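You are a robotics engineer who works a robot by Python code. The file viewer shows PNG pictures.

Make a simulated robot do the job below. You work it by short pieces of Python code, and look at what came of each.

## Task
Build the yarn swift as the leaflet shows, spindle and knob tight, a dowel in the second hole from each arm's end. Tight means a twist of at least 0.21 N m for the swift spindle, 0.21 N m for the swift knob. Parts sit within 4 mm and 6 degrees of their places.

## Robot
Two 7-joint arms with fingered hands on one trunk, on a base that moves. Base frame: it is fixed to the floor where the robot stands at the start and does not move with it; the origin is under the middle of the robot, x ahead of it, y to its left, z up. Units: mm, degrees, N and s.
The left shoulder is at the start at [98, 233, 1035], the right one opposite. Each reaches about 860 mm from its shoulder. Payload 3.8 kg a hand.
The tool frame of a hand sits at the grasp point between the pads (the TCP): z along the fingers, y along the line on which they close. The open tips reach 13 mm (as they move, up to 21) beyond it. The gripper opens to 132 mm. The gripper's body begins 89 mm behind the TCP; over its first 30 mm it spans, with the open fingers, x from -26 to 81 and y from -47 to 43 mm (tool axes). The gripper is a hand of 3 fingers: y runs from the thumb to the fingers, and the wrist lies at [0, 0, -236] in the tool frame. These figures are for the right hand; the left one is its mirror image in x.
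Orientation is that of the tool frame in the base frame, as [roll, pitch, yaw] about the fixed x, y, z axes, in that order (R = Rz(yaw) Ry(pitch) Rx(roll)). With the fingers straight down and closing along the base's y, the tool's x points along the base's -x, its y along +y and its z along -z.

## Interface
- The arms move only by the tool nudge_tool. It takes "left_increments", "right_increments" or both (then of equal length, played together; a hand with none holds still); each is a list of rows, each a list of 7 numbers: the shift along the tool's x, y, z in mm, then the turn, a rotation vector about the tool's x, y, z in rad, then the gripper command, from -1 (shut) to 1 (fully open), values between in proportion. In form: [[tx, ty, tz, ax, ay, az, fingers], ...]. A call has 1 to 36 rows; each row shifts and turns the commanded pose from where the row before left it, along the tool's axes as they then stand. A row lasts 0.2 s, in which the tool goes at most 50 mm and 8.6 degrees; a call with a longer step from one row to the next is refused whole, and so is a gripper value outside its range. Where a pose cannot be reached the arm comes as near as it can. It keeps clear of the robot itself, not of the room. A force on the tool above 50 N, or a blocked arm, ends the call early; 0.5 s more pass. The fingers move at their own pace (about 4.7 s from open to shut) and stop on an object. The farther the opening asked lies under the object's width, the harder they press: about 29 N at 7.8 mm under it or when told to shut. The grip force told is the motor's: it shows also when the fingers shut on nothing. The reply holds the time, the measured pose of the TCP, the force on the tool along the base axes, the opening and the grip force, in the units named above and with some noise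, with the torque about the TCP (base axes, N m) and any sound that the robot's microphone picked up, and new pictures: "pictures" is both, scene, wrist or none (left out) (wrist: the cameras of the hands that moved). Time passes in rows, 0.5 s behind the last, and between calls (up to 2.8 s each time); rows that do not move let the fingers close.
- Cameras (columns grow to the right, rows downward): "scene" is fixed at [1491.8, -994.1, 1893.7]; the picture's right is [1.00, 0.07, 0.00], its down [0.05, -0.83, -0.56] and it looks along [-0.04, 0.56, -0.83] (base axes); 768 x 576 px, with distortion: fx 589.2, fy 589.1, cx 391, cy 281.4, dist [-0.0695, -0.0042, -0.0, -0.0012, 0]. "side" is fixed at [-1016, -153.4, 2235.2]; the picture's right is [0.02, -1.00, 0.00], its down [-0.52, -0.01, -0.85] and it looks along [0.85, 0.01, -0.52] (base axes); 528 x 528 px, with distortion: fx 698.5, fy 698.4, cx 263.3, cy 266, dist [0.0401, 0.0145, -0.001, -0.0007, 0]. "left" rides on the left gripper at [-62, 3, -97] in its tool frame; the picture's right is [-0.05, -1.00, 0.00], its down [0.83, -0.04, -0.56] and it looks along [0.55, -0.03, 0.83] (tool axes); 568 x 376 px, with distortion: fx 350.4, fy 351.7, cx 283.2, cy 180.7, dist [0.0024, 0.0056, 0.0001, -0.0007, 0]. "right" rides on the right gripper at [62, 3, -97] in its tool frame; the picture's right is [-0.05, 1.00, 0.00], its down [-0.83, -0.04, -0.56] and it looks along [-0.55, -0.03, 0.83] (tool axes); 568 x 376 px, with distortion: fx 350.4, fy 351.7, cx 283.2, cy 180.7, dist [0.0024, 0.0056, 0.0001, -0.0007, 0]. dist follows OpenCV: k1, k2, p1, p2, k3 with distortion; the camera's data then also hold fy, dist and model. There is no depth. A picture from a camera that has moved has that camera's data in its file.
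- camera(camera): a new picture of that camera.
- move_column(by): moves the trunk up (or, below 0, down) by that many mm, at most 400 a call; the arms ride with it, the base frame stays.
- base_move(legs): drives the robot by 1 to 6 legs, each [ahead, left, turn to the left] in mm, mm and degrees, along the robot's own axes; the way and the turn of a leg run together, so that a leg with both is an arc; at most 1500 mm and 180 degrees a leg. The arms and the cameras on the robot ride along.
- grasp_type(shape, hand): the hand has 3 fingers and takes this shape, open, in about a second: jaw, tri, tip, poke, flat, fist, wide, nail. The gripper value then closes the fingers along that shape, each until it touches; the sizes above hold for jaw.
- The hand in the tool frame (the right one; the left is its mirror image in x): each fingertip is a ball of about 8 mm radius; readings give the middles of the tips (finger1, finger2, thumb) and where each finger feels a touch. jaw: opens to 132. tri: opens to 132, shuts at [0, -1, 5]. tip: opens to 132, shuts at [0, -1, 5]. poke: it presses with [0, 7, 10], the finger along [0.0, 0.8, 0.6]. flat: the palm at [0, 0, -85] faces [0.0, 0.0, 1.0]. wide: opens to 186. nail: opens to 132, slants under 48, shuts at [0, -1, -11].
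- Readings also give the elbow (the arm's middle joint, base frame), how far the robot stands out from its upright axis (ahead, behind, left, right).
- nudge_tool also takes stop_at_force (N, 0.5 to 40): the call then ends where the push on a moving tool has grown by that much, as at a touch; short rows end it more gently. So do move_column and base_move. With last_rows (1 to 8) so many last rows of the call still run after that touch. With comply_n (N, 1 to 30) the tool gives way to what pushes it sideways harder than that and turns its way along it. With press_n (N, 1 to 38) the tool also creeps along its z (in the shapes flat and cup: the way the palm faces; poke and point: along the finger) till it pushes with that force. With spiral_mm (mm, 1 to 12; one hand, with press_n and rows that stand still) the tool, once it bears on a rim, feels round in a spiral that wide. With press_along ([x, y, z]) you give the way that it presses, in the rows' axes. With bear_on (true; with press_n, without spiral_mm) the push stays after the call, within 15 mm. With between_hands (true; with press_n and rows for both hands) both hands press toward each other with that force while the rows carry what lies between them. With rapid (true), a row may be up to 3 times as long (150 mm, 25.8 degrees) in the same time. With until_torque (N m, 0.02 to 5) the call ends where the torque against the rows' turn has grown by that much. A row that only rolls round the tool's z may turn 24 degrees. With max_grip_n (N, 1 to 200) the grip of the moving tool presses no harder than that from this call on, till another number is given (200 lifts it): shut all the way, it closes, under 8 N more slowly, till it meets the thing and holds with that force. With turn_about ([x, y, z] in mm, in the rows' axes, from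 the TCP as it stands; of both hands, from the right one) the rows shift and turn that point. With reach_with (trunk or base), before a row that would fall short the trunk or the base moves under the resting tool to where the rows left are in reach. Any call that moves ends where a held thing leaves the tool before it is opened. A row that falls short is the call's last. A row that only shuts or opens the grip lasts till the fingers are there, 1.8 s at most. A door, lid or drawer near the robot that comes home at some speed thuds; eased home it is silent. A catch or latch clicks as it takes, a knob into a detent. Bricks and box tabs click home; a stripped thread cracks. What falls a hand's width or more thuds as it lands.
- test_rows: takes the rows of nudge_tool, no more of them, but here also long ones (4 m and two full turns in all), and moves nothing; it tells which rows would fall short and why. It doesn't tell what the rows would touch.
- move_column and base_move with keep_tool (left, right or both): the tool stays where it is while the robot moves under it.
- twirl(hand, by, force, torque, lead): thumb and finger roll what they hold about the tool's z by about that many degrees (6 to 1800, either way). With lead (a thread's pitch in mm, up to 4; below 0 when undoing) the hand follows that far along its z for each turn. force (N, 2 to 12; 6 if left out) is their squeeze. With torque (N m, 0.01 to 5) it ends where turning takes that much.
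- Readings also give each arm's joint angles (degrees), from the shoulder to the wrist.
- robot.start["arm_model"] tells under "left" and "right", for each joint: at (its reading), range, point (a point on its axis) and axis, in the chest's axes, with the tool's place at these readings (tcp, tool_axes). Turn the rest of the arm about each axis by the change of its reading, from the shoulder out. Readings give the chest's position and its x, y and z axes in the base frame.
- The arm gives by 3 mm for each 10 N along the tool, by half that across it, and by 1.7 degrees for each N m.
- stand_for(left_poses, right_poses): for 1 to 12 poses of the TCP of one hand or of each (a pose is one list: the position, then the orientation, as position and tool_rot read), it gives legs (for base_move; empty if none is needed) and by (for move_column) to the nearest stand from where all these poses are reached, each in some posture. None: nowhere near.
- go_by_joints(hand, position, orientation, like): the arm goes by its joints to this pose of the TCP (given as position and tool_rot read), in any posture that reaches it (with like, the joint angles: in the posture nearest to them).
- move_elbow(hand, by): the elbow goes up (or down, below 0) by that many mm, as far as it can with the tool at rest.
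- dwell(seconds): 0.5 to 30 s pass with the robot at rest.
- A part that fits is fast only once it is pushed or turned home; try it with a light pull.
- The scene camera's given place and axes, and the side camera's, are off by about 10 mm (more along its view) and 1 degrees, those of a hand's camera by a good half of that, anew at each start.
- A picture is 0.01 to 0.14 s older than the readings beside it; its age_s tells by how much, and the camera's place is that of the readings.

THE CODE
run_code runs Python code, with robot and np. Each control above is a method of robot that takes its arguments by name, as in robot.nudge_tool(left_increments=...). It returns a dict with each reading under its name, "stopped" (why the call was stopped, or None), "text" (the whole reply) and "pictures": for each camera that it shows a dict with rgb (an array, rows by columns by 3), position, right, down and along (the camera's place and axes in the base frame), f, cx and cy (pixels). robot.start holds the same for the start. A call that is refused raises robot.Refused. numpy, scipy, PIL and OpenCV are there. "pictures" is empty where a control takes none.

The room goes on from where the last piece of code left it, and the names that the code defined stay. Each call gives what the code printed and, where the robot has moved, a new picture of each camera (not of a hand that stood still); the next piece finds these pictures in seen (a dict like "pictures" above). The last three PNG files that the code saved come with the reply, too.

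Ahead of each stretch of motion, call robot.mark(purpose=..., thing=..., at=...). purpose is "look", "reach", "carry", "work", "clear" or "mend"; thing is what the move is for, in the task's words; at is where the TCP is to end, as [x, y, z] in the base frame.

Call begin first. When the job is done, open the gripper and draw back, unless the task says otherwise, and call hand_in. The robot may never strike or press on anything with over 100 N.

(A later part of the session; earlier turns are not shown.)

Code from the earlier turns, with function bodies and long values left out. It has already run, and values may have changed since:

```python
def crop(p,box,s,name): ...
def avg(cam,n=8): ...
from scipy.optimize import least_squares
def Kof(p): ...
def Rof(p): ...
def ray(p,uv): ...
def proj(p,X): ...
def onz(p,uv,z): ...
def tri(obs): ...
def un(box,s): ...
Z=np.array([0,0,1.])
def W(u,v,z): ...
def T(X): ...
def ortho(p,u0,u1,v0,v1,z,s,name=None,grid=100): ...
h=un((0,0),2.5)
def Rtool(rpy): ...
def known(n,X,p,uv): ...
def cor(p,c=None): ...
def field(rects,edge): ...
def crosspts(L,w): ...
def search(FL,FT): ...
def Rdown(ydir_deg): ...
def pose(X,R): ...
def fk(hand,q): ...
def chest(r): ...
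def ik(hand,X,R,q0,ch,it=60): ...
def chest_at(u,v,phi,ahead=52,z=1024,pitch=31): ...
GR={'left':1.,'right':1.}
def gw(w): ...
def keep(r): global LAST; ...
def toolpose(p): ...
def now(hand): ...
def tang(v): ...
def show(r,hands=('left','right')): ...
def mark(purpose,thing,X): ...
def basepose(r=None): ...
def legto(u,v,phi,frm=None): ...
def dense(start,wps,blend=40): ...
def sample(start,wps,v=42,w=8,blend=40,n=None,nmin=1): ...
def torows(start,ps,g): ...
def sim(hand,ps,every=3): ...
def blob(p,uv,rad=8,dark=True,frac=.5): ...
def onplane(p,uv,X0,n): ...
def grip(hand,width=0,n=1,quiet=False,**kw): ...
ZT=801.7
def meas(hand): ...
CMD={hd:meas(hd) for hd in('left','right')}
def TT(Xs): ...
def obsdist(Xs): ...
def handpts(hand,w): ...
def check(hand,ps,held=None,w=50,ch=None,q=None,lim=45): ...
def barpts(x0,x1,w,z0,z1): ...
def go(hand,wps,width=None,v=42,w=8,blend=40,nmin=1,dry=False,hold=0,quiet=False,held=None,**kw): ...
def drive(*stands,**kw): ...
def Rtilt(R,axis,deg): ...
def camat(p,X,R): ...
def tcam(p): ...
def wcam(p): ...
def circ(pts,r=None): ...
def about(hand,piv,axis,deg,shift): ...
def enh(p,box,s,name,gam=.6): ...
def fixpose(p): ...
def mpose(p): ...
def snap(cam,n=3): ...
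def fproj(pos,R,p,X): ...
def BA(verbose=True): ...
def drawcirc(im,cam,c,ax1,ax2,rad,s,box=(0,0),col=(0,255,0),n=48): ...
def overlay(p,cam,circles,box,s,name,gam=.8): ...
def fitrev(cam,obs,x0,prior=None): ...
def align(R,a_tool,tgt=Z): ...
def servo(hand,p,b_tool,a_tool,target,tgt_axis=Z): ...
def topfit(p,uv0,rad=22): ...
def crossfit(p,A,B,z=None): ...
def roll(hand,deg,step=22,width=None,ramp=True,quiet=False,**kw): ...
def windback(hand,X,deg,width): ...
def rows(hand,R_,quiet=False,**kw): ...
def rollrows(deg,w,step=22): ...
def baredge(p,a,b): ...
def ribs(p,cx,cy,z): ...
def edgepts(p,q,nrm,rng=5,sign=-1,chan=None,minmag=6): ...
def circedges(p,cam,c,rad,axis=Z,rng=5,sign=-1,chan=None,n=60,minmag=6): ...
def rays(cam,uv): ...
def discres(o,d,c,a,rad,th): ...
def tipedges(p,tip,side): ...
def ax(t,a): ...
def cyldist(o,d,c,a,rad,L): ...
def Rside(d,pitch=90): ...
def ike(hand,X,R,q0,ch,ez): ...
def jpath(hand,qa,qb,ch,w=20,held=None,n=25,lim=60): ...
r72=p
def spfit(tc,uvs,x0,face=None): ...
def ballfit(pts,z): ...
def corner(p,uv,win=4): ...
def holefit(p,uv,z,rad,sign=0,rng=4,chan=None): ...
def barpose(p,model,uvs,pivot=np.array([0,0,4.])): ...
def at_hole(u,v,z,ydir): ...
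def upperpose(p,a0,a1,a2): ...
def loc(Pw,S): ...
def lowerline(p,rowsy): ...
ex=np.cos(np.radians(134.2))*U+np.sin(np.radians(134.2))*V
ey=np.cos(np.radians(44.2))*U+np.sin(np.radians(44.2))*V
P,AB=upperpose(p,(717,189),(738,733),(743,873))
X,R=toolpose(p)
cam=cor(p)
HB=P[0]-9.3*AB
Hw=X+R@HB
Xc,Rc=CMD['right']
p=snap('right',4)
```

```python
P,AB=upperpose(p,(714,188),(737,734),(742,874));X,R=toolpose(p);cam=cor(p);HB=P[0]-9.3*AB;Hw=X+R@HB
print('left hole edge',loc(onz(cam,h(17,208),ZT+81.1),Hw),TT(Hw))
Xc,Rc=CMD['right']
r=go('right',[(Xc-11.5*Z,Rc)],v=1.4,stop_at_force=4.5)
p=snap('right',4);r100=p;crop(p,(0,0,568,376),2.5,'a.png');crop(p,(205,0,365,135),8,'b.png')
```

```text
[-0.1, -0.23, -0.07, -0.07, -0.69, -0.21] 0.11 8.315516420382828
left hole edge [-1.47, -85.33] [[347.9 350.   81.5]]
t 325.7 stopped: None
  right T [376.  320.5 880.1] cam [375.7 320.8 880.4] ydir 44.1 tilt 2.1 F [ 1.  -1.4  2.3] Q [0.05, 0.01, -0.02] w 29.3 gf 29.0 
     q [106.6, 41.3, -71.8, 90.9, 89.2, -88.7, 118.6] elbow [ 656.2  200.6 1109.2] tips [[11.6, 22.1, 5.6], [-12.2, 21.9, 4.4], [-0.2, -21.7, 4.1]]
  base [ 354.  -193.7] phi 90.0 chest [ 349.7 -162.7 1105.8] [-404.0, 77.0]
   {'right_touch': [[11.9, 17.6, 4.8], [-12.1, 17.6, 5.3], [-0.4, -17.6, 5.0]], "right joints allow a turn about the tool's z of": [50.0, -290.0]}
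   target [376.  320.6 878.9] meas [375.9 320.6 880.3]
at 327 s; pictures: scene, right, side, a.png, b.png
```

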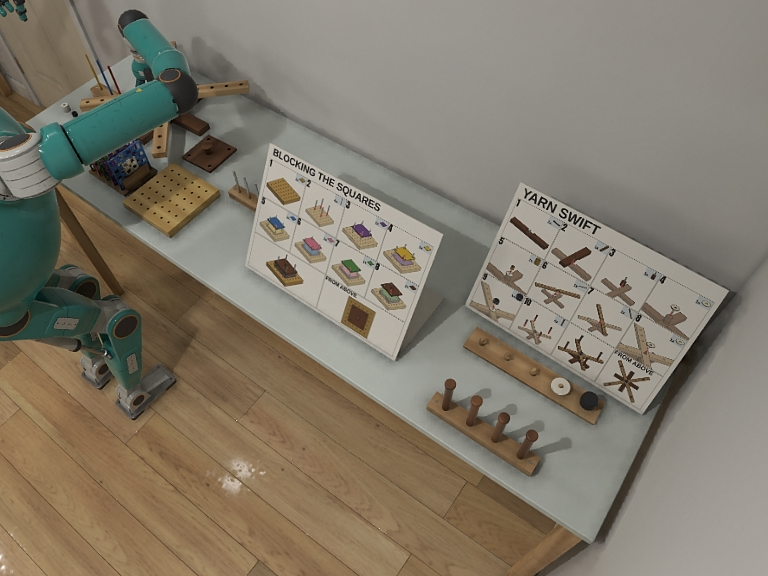

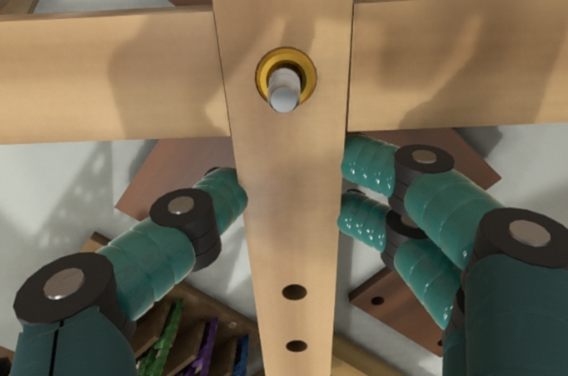

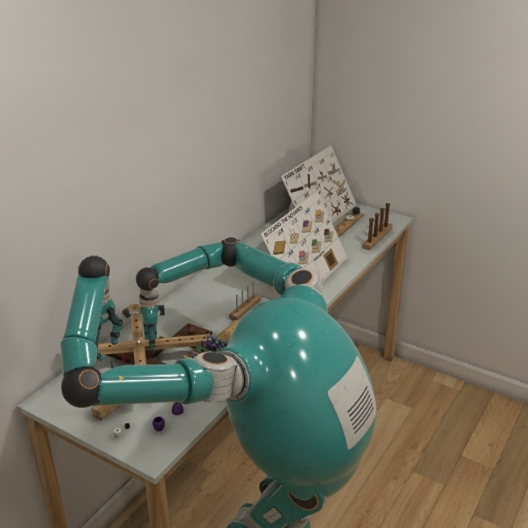

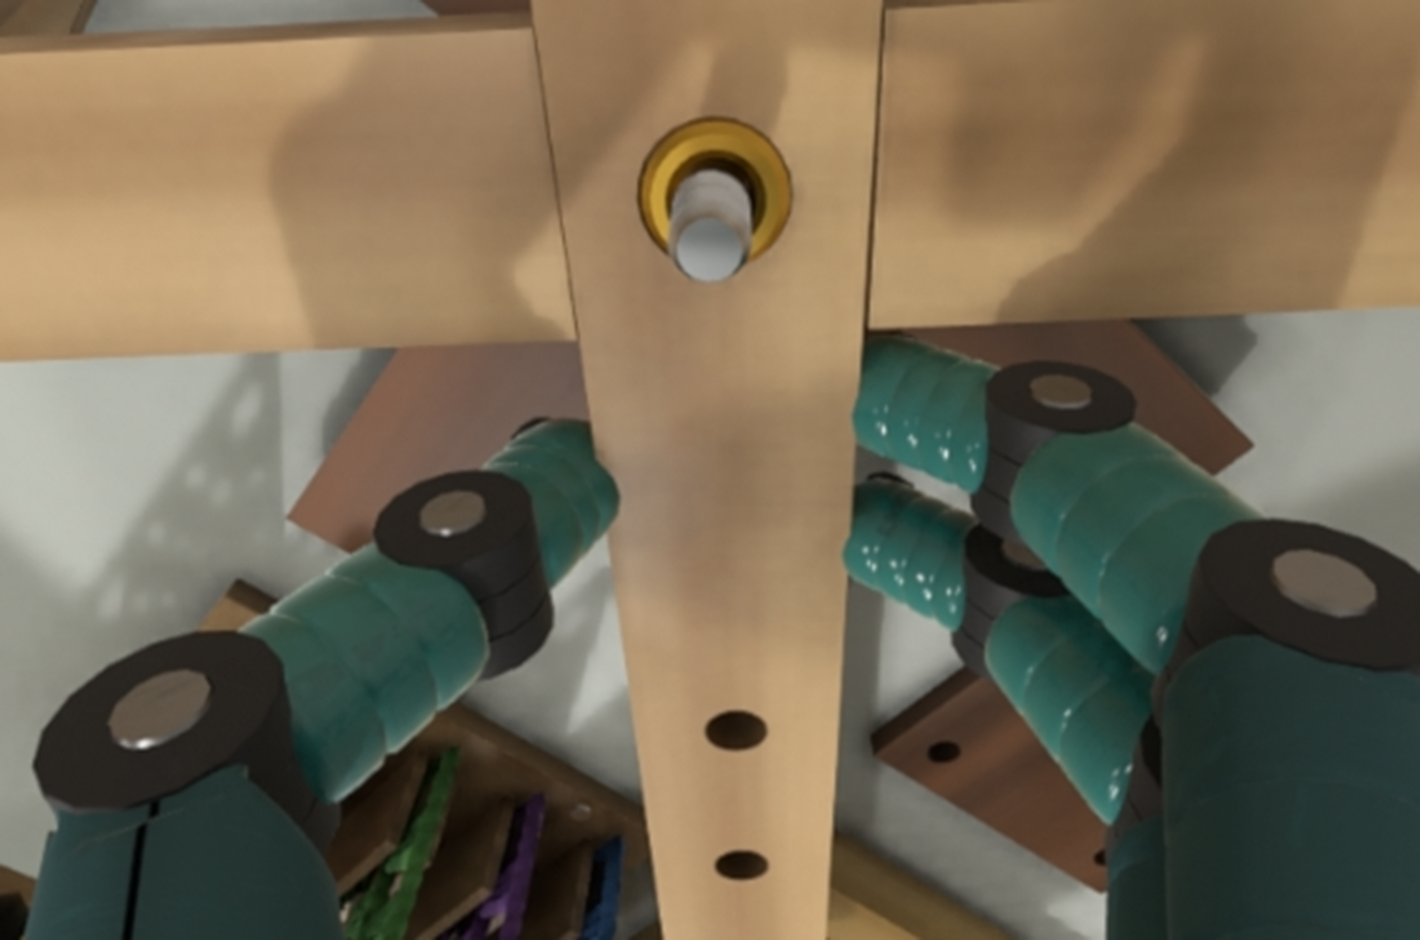

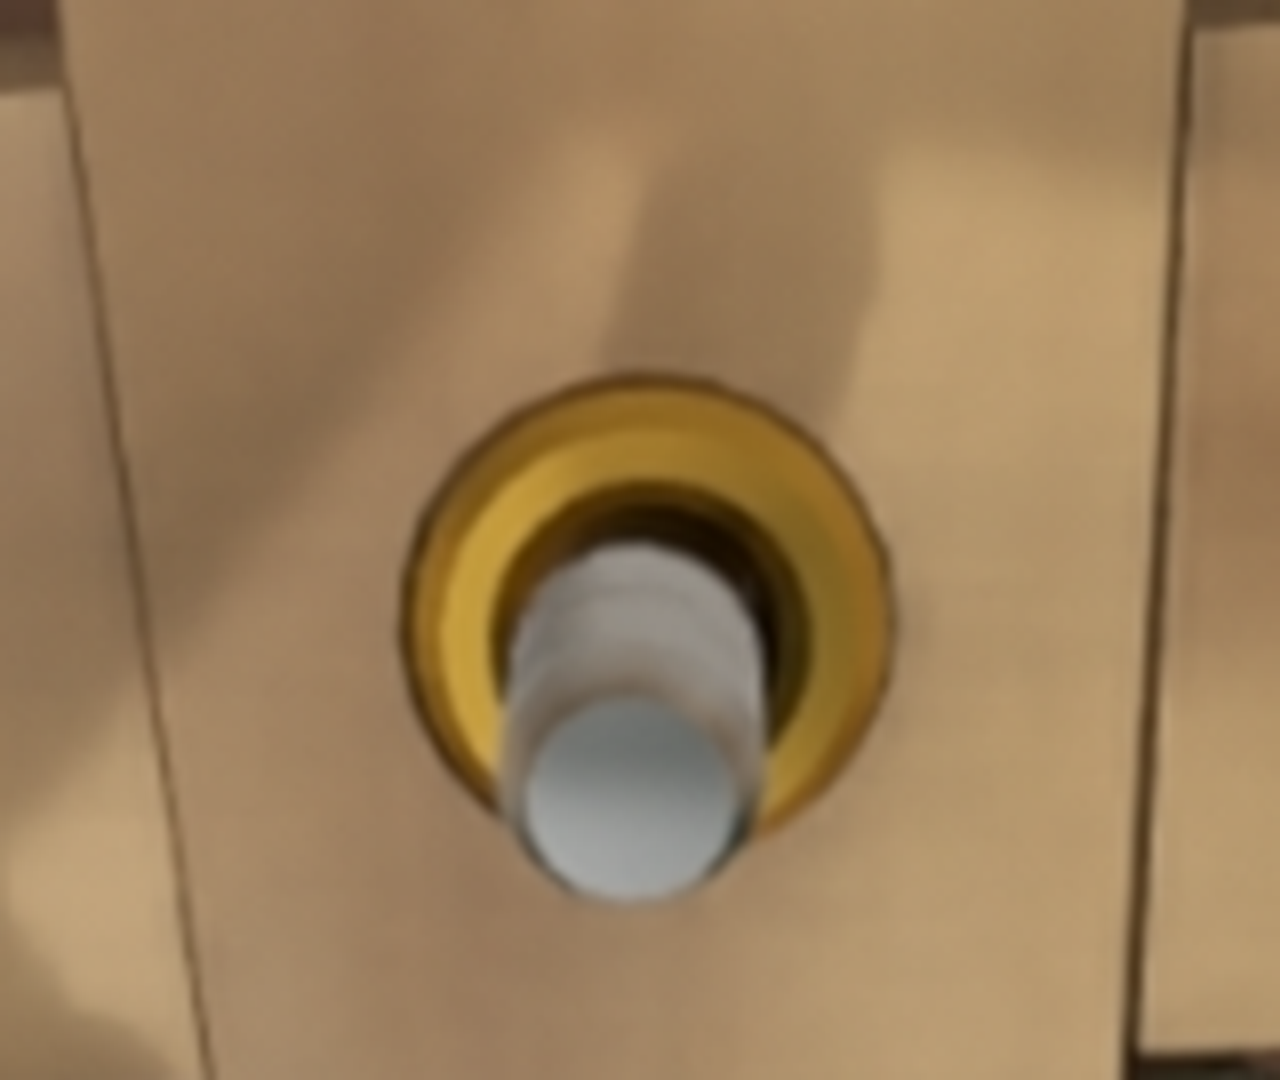

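```python
mark('clear','upper swift arm',W(645,115,1020))
r=rows('right',[[0,0,-1.2,0,0,0,0],[0,0,0,0,0,0,50],[0,0,0,0,0,0,50]])
p=snap('right',4);r101=p;crop(p,(0,0,568,376),2.5,'a.png')
crop(r72,(280,260,420,376),8,'b.png')
```

```text
t 328.4 stopped: None
  right T [375.9 320.4 880.1] cam [375.7 320.7 880.4] ydir 44.1 tilt 2.1 F [0.1 0.5 0.2] Q [0.02, 0.0, 0.01] w 50.0 gf 0.2 
     q [106.6, 41.4, -71.8, 90.9, 89.2, -88.8, 118.6] elbow [ 659.   200.2 1112.2] tips [[11.8, 33.4, 4.6], [-12.4, 32.4, 4.5], [0.2, -33.8, 4.1]]
  base [ 353.9 -193.8] phi 90.0 chest [ 349.6 -162.4 1105.8] [-404.0, 77.0]
   {'left_mean force': [0.49, 0.22, -0.26], 'right_mean force': [-0.04, 0.19, -0.71], "right joints allow a turn about the tool's z of": [50.0, -290.0]}
at 328 s; pictures: scene, right, side, a.png, b.png
```

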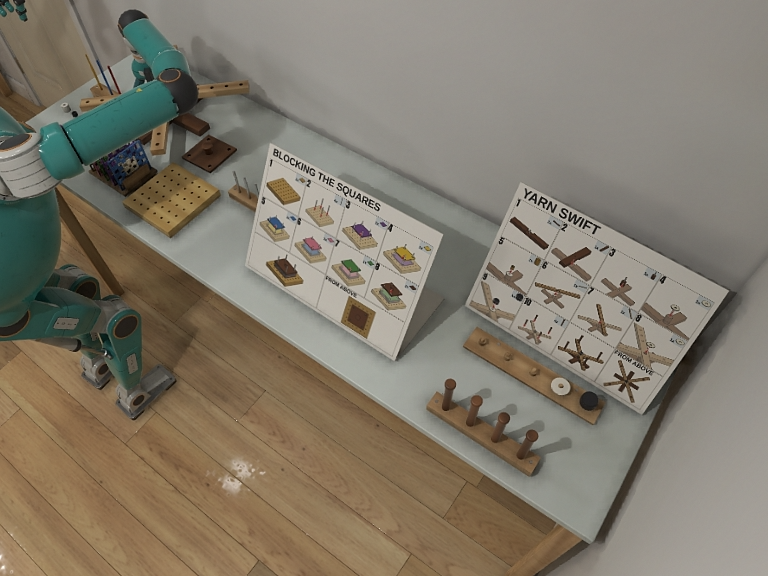

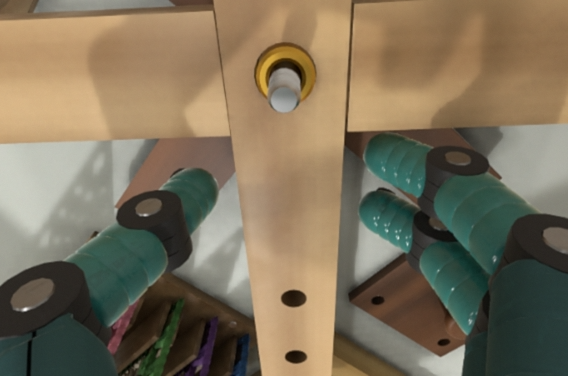

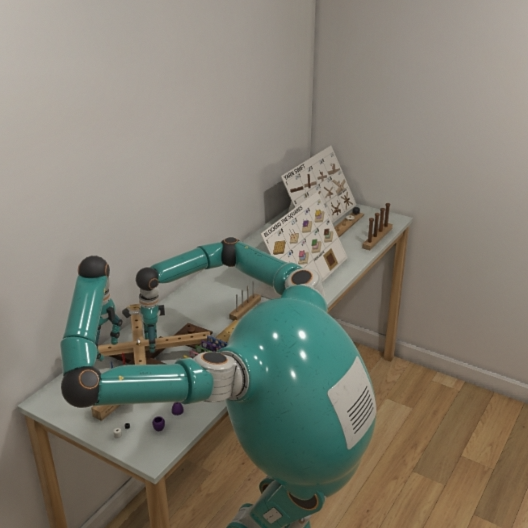

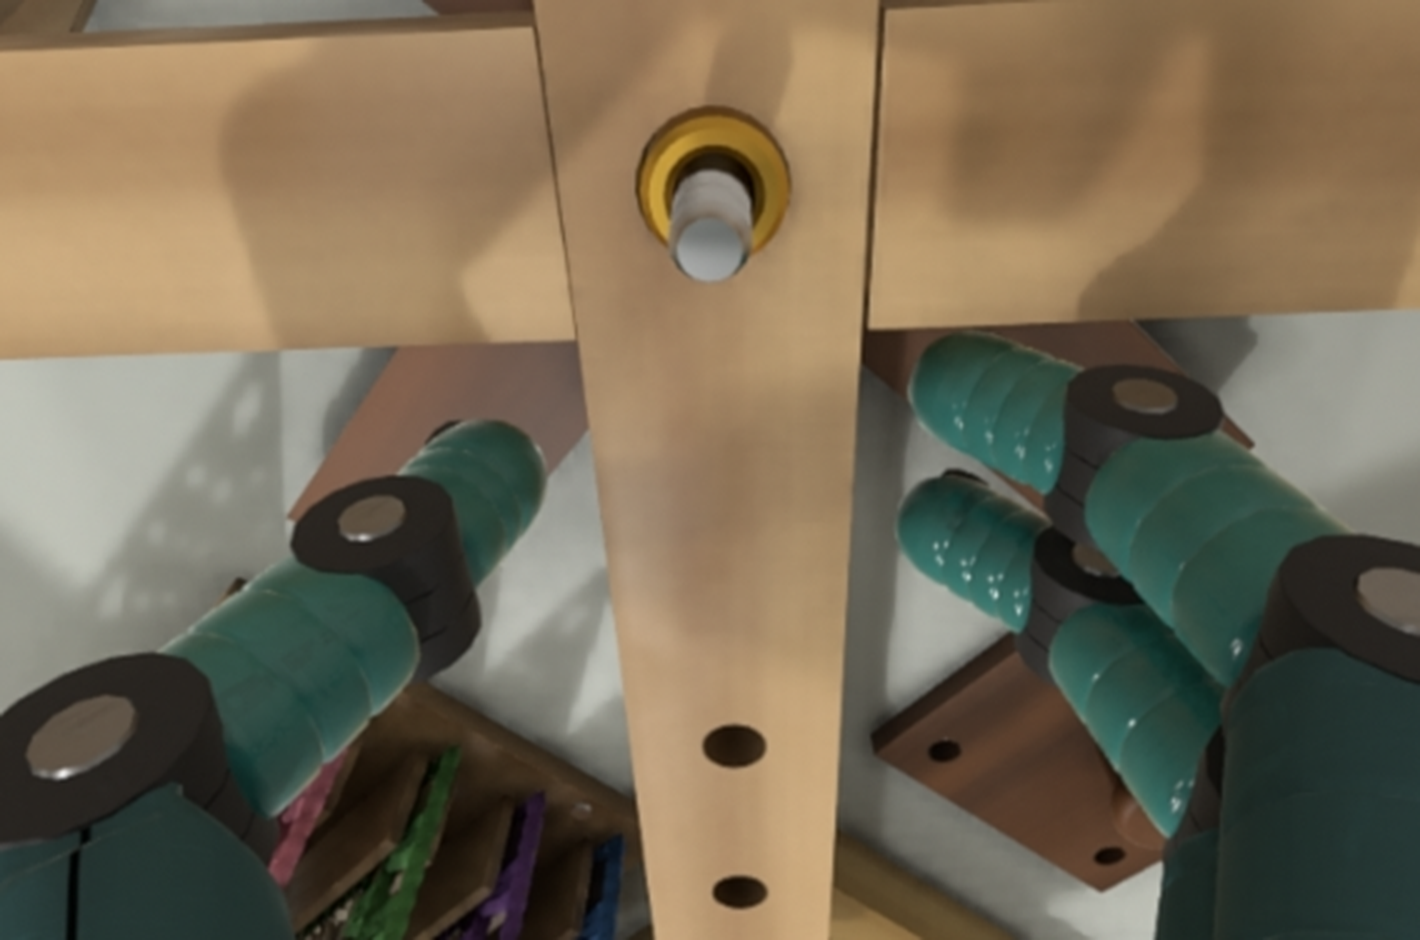

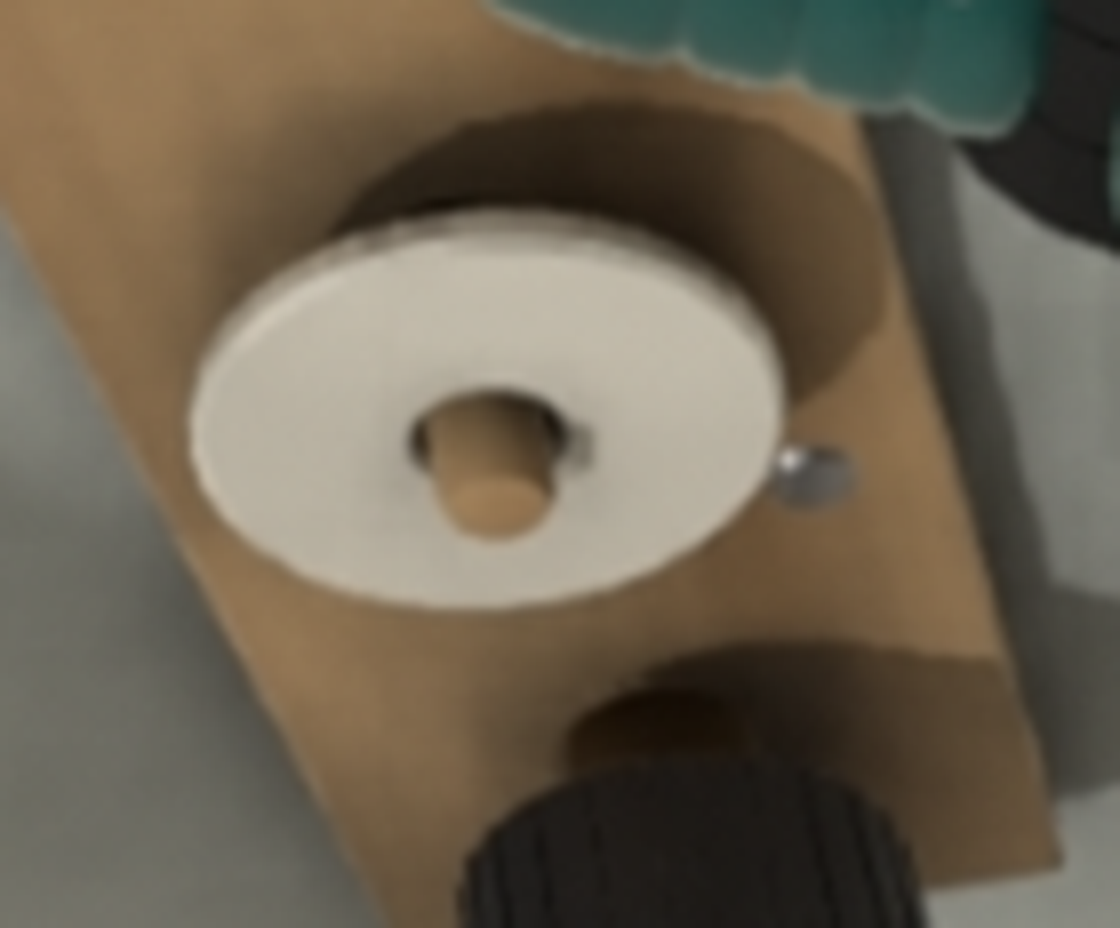

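```python
Xc,Rc=CMD['right']
r=go('right',[(Xc+45*Z,Rc),(W(400,305,975),Rdown(50))],v=28,blend=15,quiet=True);print(r['stopped'])
r102=snap('right',3)
r=keep(robot.grasp_type(shape='nail',hand='right'));GR['right']=1
mark('reach','second washer',W(1615,221,813))
r=go('right',[(W(645,115,1020),Rdown(125))],width=47)
r=drive((1140,-205,90))
wp=[(W(1560,185,990),Rdown(130)),(W(1614,219,900),Rdown(130)),(W(1615,221,845),Rdown(130))]
go('right',wp,dry=True,width=47)
crop(r102,(0,0,568,376),2,'a.png')
```

```text
None
t 333.8 stopped: None
  right T [ 646.2  115.4 1018.8] cam [ 645.6  116.  1019.6] ydir 125.2 tilt 0.1 F [ 0.7  0.6 -1.2] Q [0.04, -0.03, -0.02] w 48.1 gf 0.1 
     q [95.8, 107.5, -44.2, 137.9, 120.9, -95.4, 25.0] elbow [ 889.9  -53.4 1211.8] tips [[12.0, 30.7, -11.5], [-12.4, 31.1, -10.9], [0.4, -31.8, -11.7]]
  base [ 353.9 -193.8] phi 90.0 chest [ 349.6 -162.6 1106.4] [-404.0, 77.0]
   {"right joints allow a turn about the tool's z of": [140.0, -190.0]}
   target [ 645.  115. 1020.] meas [ 645.9  115.7 1019.2]
t 341.0 stopped: None
  left T [ 844.7  177.8 1116.1] cam [ 842.4  177.7 1116.7] ydir -175.4 tilt 0.1 F [-0.6  0.4  0.2] Q [0.01, -0.02, -0.01] w 51.9 gf 0.0 
     q [112.4, 89.7, -47.4, 113.7, -59.5, 114.8, -25.6] elbow [ 627.4   24.1 1214.5] tips [[-12.7, 32.8, 5.1], [11.9, 33.5, 5.4], [0.1, -34.7, 4.4]]
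  right T [1426.3  111.6 1019.6] cam [1427.8  111.6 1020.3] ydir 125.4 tilt 0.1 F [-0.7 -0.1  0.1] Q [-0.01, -0.01, 0.01] w 48.1 gf 0.1 
     q [95.8, 107.6, -44.2, 137.8, 120.9, -95.5, 25.0] elbow [1670.8  -58.5 1209.5] tips [[12.0, 30.7, -11.5], [-12.4, 31.1, -10.9], [0.4, -31.8, -11.7]]
  base [1130.7 -202.1] phi 90.8 chest [1133.2 -169.8 1106.5] [-405.0, 77.0]
ikerr 0.2 q [ 74. 107. -68. 105. 101. -69. -21.] elbow [1677.6  -54.  1180.8] [((20, 22), ('hand', 'pboard')), ((25, 22), ('hand', 'leafY'))]
10 every row is in reach
at 341 s; pictures: scene, right, left, side, a.png
```

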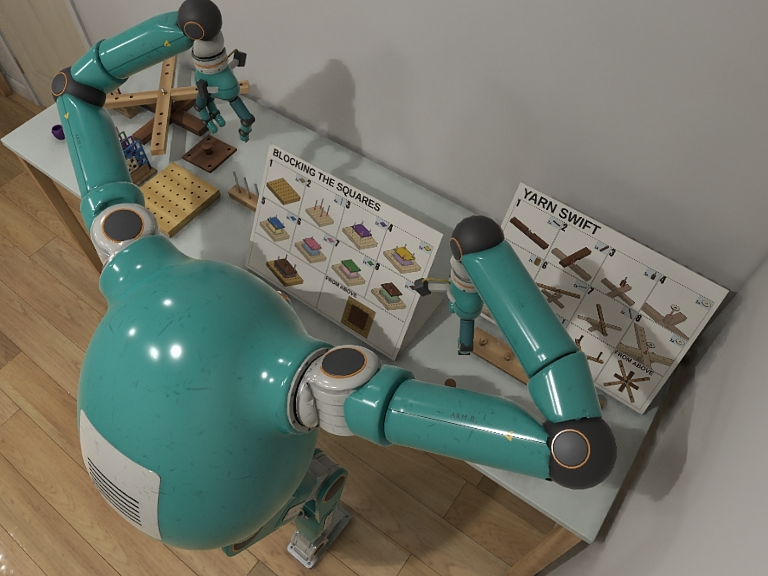

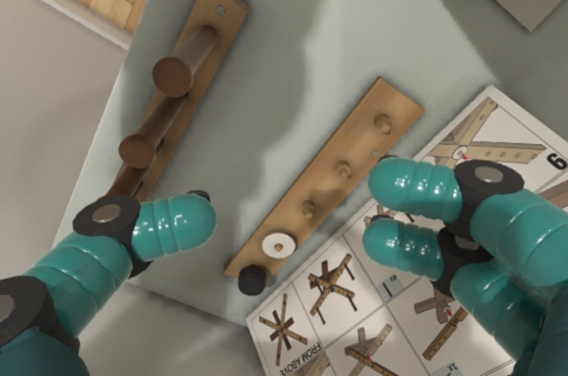

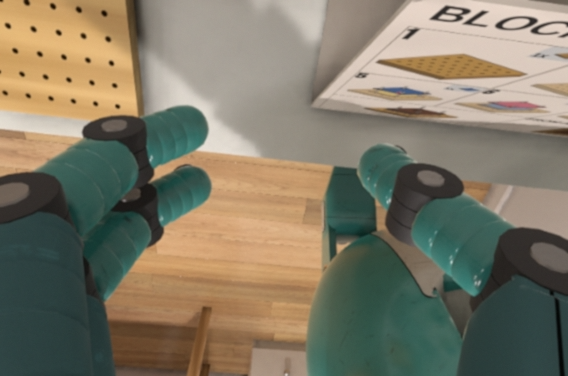

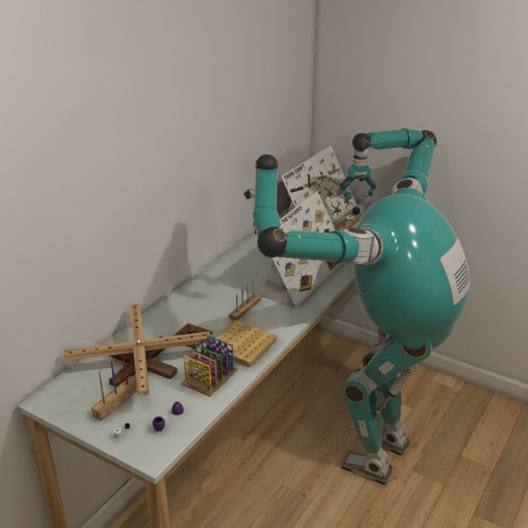

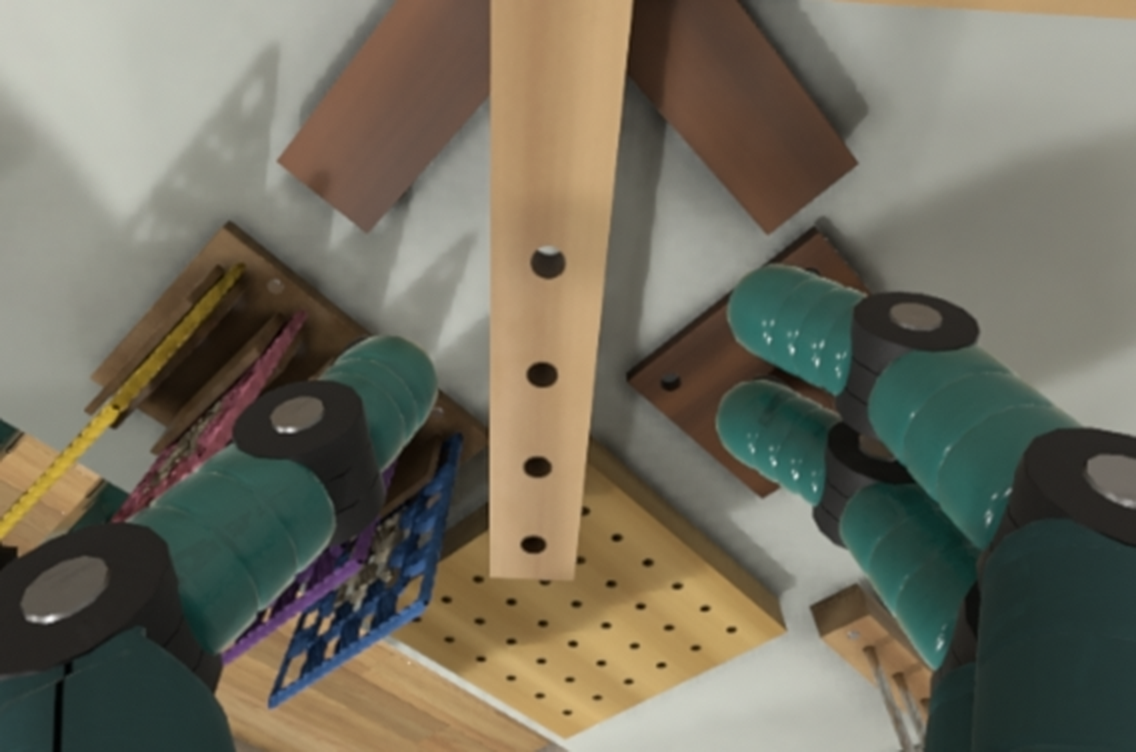

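```python
r103=snap('right',3)
r=go('right',wp,width=47)
p=snap('right',4);r104=p;crop(p,(0,0,568,376),2.5,'a.png')
```

```text
t 343.3 stopped: None
  right T [1615.6  218.9  843.6] cam [1614.2  219.7  844.9] ydir 129.9 tilt 0.2 F [-0.6  0.7  0.3] Q [0.02, 0.01, -0.02] w 48.1 gf 0.0 
     q [70.7, 106.9, -64.3, 105.6, 101.1, -69.4, -21.1] elbow [1678.2  -52.6 1180.7] tips [[12.0, 30.7, -11.5], [-12.4, 31.1, -10.9], [0.4, -31.8, -11.7]]
  base [1130.6 -202.2] phi 90.8 chest [1132.5 -168.4 1106.5] [-405.0, 77.0]
   {"right joints allow a turn about the tool's z of": [190.0, -150.0]}
   target [1615.  221.  845.] meas [1614.9  219.3  844.2]
at 343 s; pictures: scene, right, side, a.png
```

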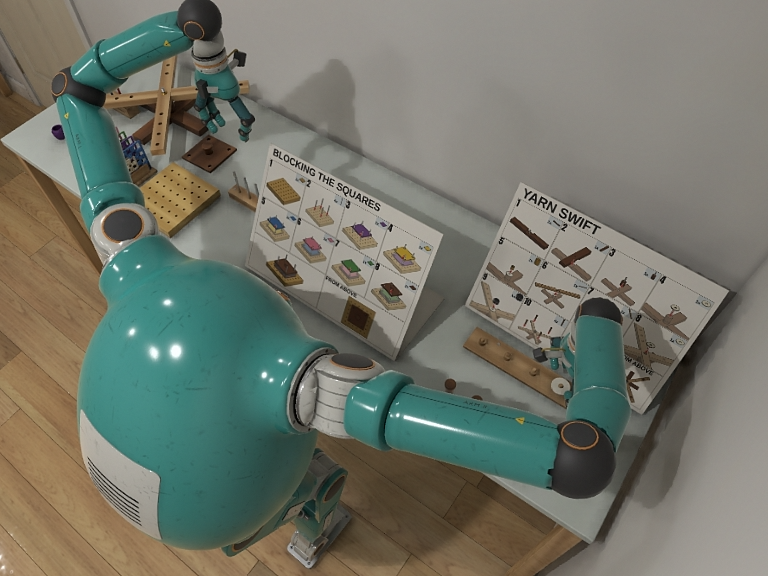

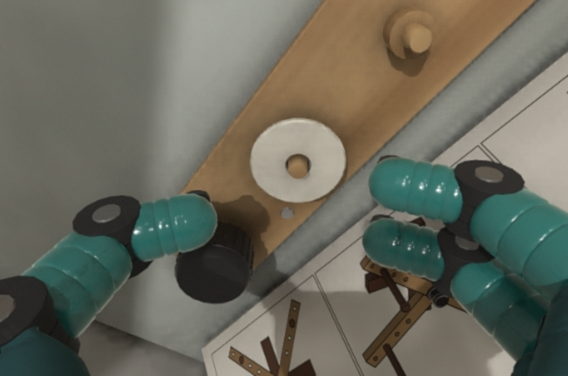

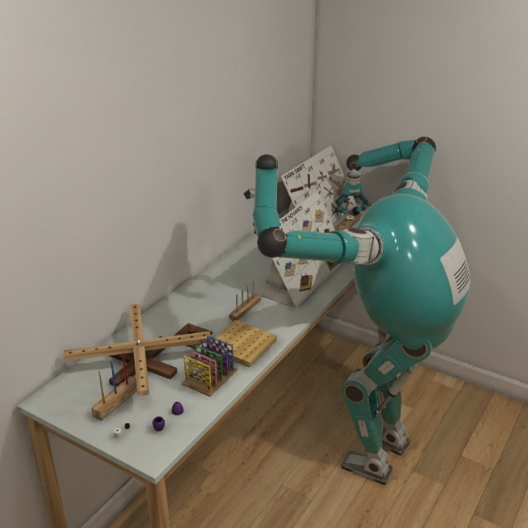

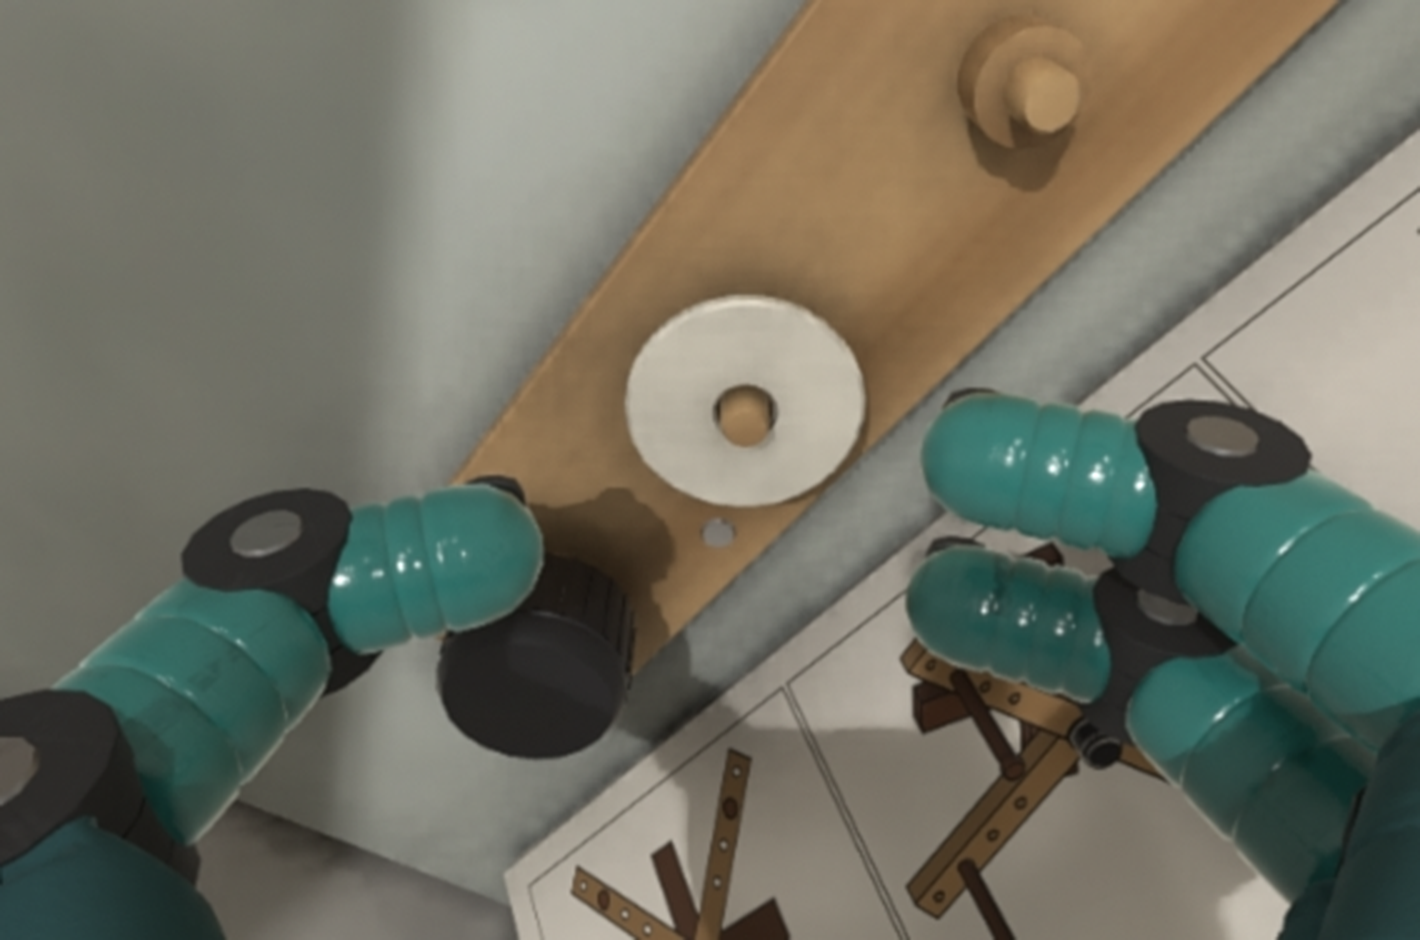

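```python
def washerfit(p,c):
    cm=cor(p);o=np.array(cm['position'])
    for rng in (6,3):
        E=circedges(p,cm,c,18.9,rng=rng,n=120,minmag=8,chan=[0,0,1]);D=np.array([ray(cm,q)[1] for q in E])
        s=least_squares(lambda x:discres(o,D,x,Z,18.9,2.2),c,loss='cauchy',f_scale=.1);c=s.x
    return c,len(E),np.median(abs(s.fun))
c,n_,e_=washerfit(p,onz(cor(p),h(746,408),ZT+19));X,R=toolpose(p);print(TT(c),n_,e_,R.T@(c-X))
if abs(c[2]-ZT-19)<2:
    Xn,Rn=servo('right',p,np.array([0,-.3,-6.8]),None,c)
    r=go('right',[(Xn+16*Z,Rn),(Xn,Rn)],v=9,blend=8,stop_at_force=4)
    p=snap('right',4);r105=p;crop(p,(100,80,468,330),3.8,'a.png')
    c,n_,e_=washerfit(p,c);X,R=toolpose(p);print(TT(c),n_,e_,R.T@(c-X))
```

```text
[[1614.3  222.9   18.6]] 120 0.060216279747137946 [-1.9  3.1 23.9]
t 345.1 stopped: None
  right T [1613.3  224.5  814.4] cam [1614.6  223.3  815.8] ydir 129.9 tilt 0.1 F [-0.5 -0.7  0.8] Q [0.02, -0.01, 0.04] w 48.1 gf 0.0 
     q [68.6, 103.7, -65.3, 104.0, 98.6, -66.5, -20.3] elbow [1677.5  -43.8 1166.2] tips [[12.0, 30.7, -11.5], [-12.4, 31.1, -10.9], [0.4, -31.8, -11.7]]
  base [1130.6 -202.2] phi 90.8 chest [1132.5 -168.5 1106.5] [-405.0, 77.0]
   {"right joints allow a turn about the tool's z of": [190.0, -150.0]}
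   target [1614.2  224.8  814.3] meas [1614.   223.9  815.1]
[[1615.   222.1   19.3]] 105 0.06533011688107493 [ 0.4 -2.1 -5.9]
at 345 s; pictures: scene, right, side, a.png
```

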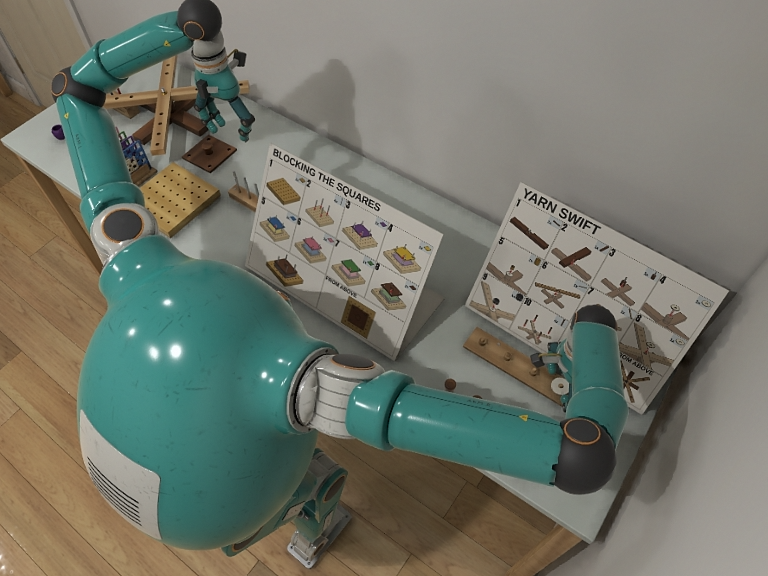

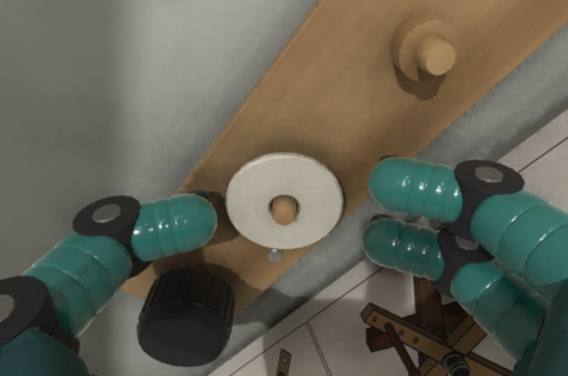

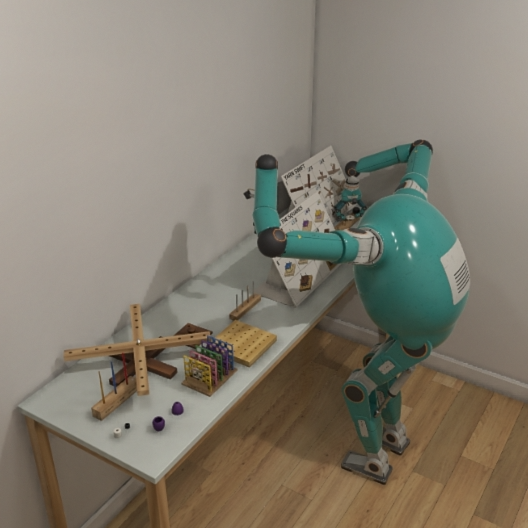

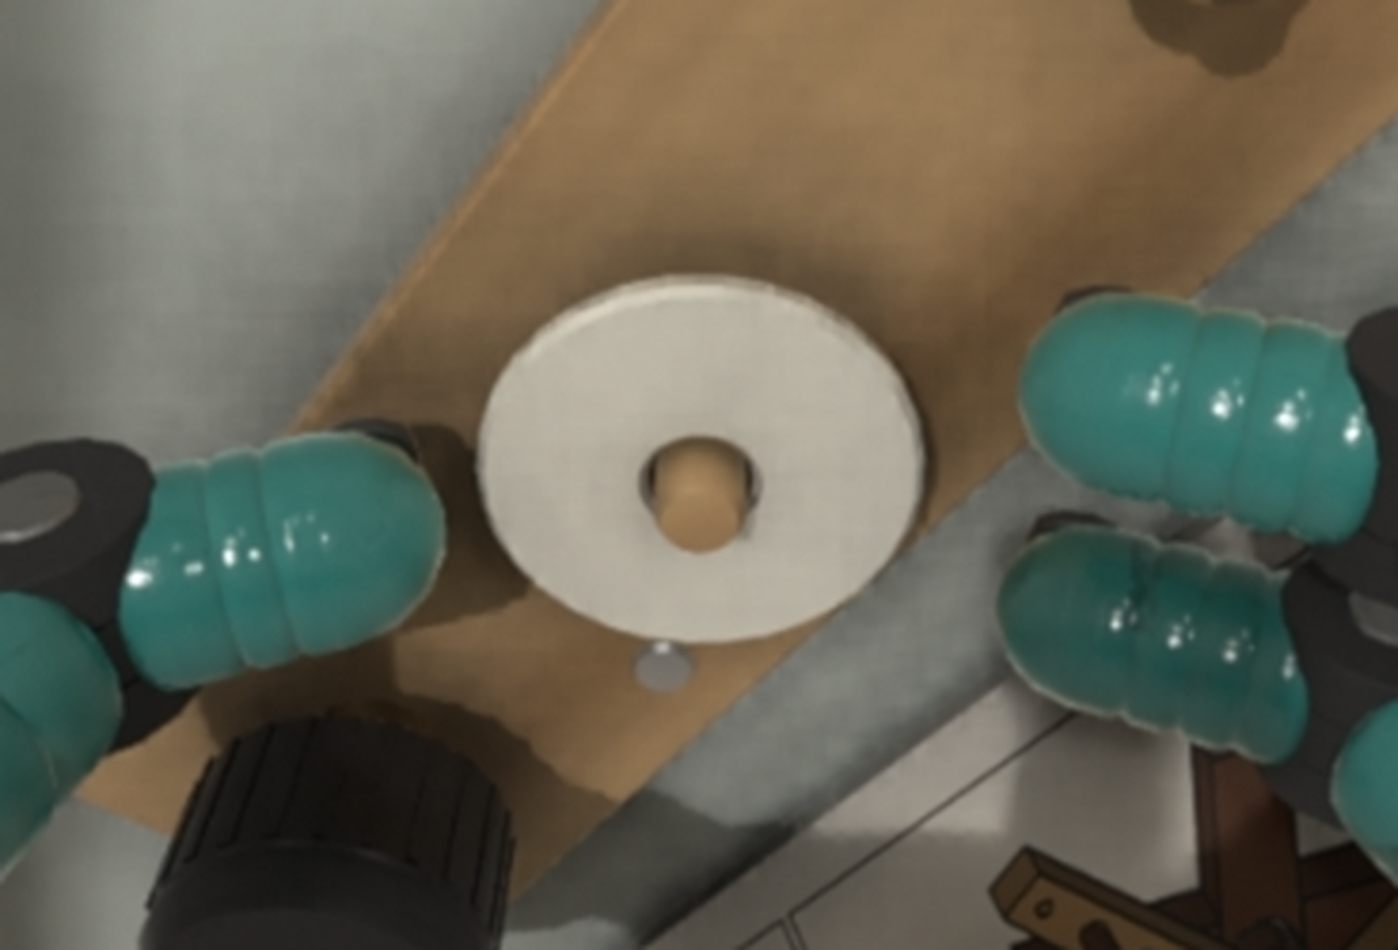

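```python
r=rows('right',[[0.3,-1.2,0.5,0,0,0,0]]+[[0,0,0,0,0,0,0]]*3,max_grip_n=5)
p=snap('right',3);r106=p;crop(p,(100,80,468,330),3.8,'a.png')
```

```text
t 346.4 stopped: None
  right T [1614.2  223.5  813.5] cam [1615.7  222.9  813.9] ydir 129.9 tilt 0.2 F [ 0.3 -1.3  1. ] Q [0.0, -0.02, -0.04] w 27.9 gf 5.1 
     q [68.4, 103.9, -65.4, 104.1, 98.6, -66.3, -20.4] elbow [1677.5  -43.8 1166.2] tips [[12.5, 19.8, -10.2], [-12.0, 20.5, -11.3], [0.0, -24.3, -12.2]]
  base [1130.6 -202.2] phi 90.8 chest [1132.5 -168.5 1106.5] [-405.0, 77.0]
   {'left_mean force': [-0.3, 0.27, 0.12], 'right_mean force': [0.01, 0.19, 0.35], 'right_touch': [[8.3, 15.5, -6.3], [-7.8, 16.6, -6.5], [-0.5, -18.6, -6.9]], "right joints allow a turn about the tool's z of": [190.0, -150.0]}
at 346 s; pictures: scene, right, side, a.png
```

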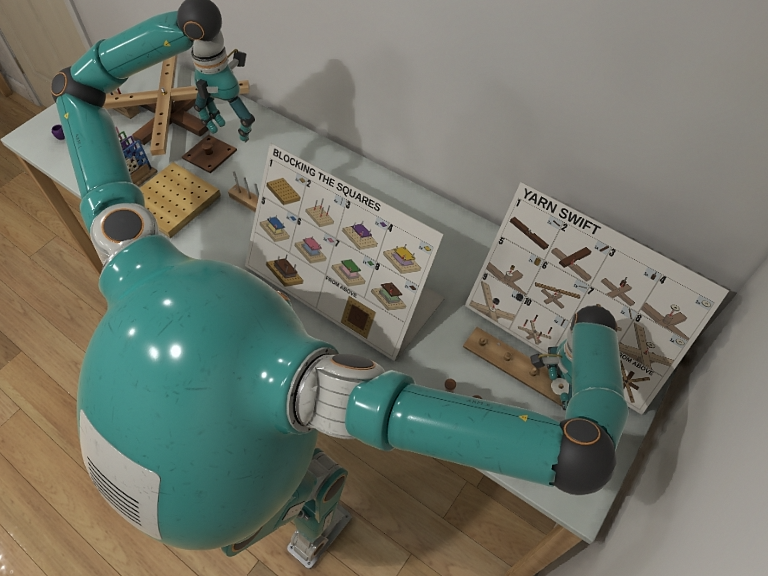

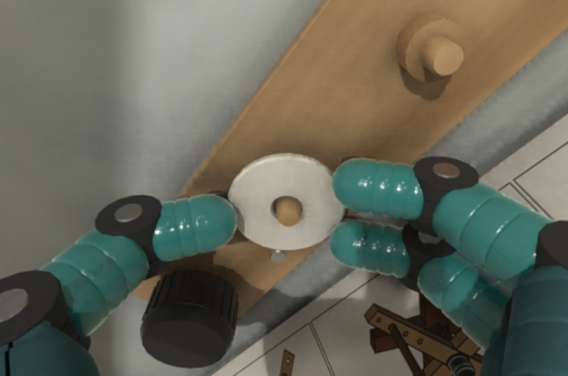

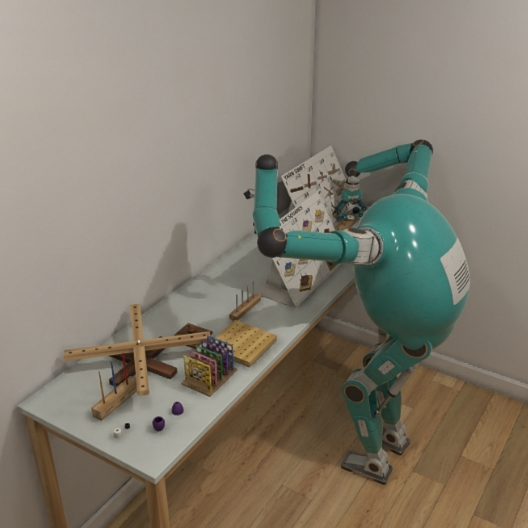

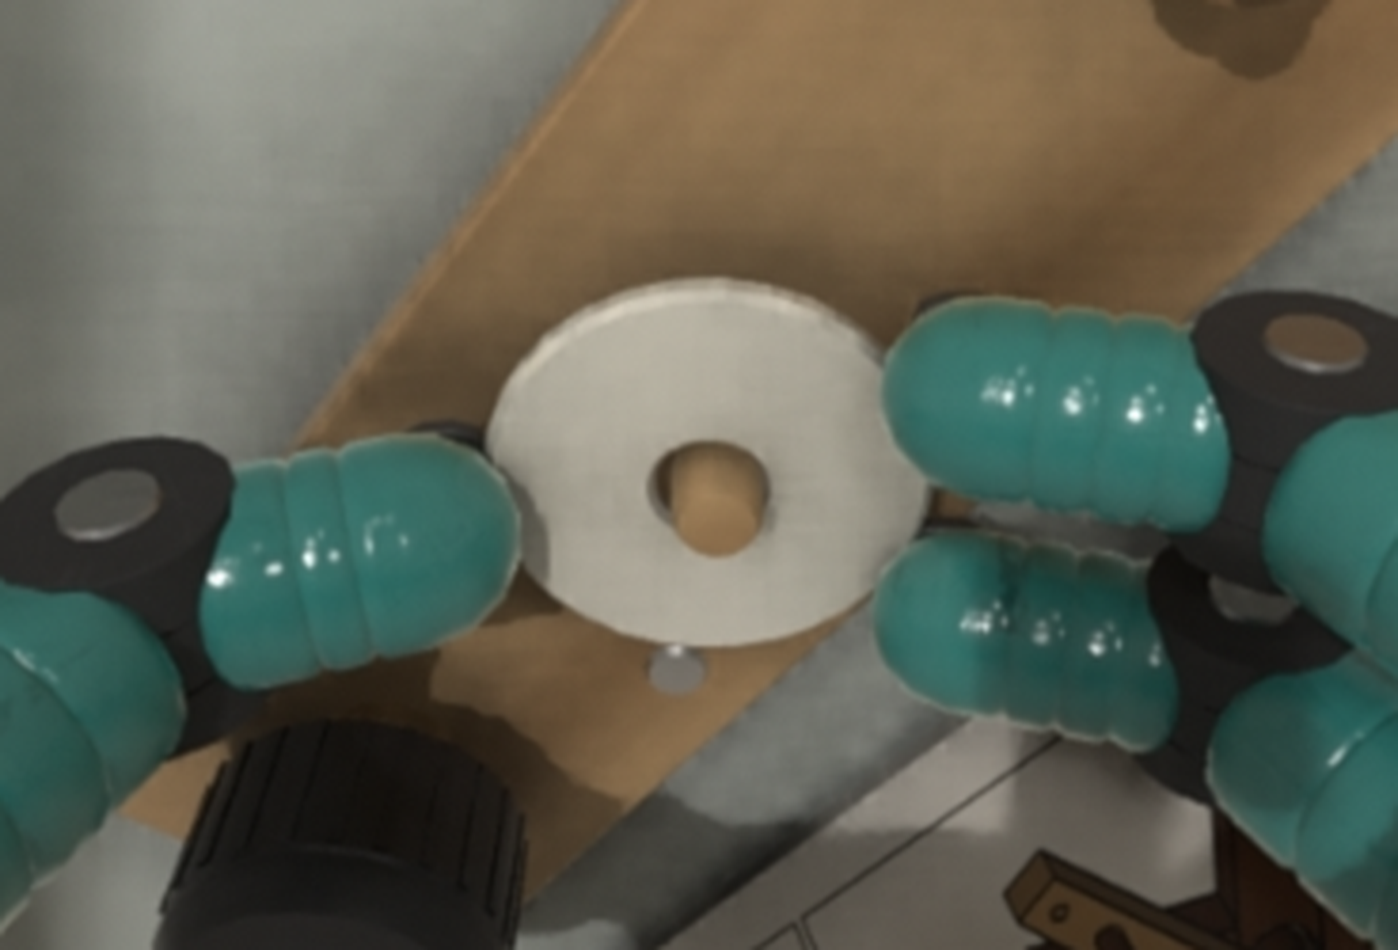

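```python
mark('carry','second washer',W(347.3,349.8,880))
r=rows('right',[[0,0.4,-2,0,0,0,0],[0,0.2,-4,0,0,0,0],[0,0,-6,0,0,0,0]]+[[0,-.5,-8,0,0,0,0]]*3)
p=snap('right',3);r107=p;crop(p,(100,80,468,330),3.8,'a.png')
```

```text
t 348.0 stopped: None
  right T [1613.9  221.9  850.7] cam [1615.3  222.2  850.1] ydir 129.9 tilt 0.1 F [0.2 0.4 0.2] Q [-0.01, -0.03, 0.0] w 26.1 gf 4.7 
     q [70.4, 106.6, -62.8, 105.1, 101.3, -70.6, -21.1] elbow [1677.   -55.7 1181.2] tips [[12.5, 19.8, -10.2], [-12.0, 20.5, -11.3], [-0.5, -24.6, -11.6]]
  base [1130.6 -202.2] phi 90.8 chest [1132.5 -168.5 1106.5] [-405.0, 77.0]
   {'right_touch': [[8.0, 15.5, -4.2], [-8.0, 15.5, -4.9], [-1.9, -17.2, -5.0]], "right joints allow a turn about the tool's z of": [190.0, -150.0]}
at 348 s; pictures: scene, right, side, a.png
```

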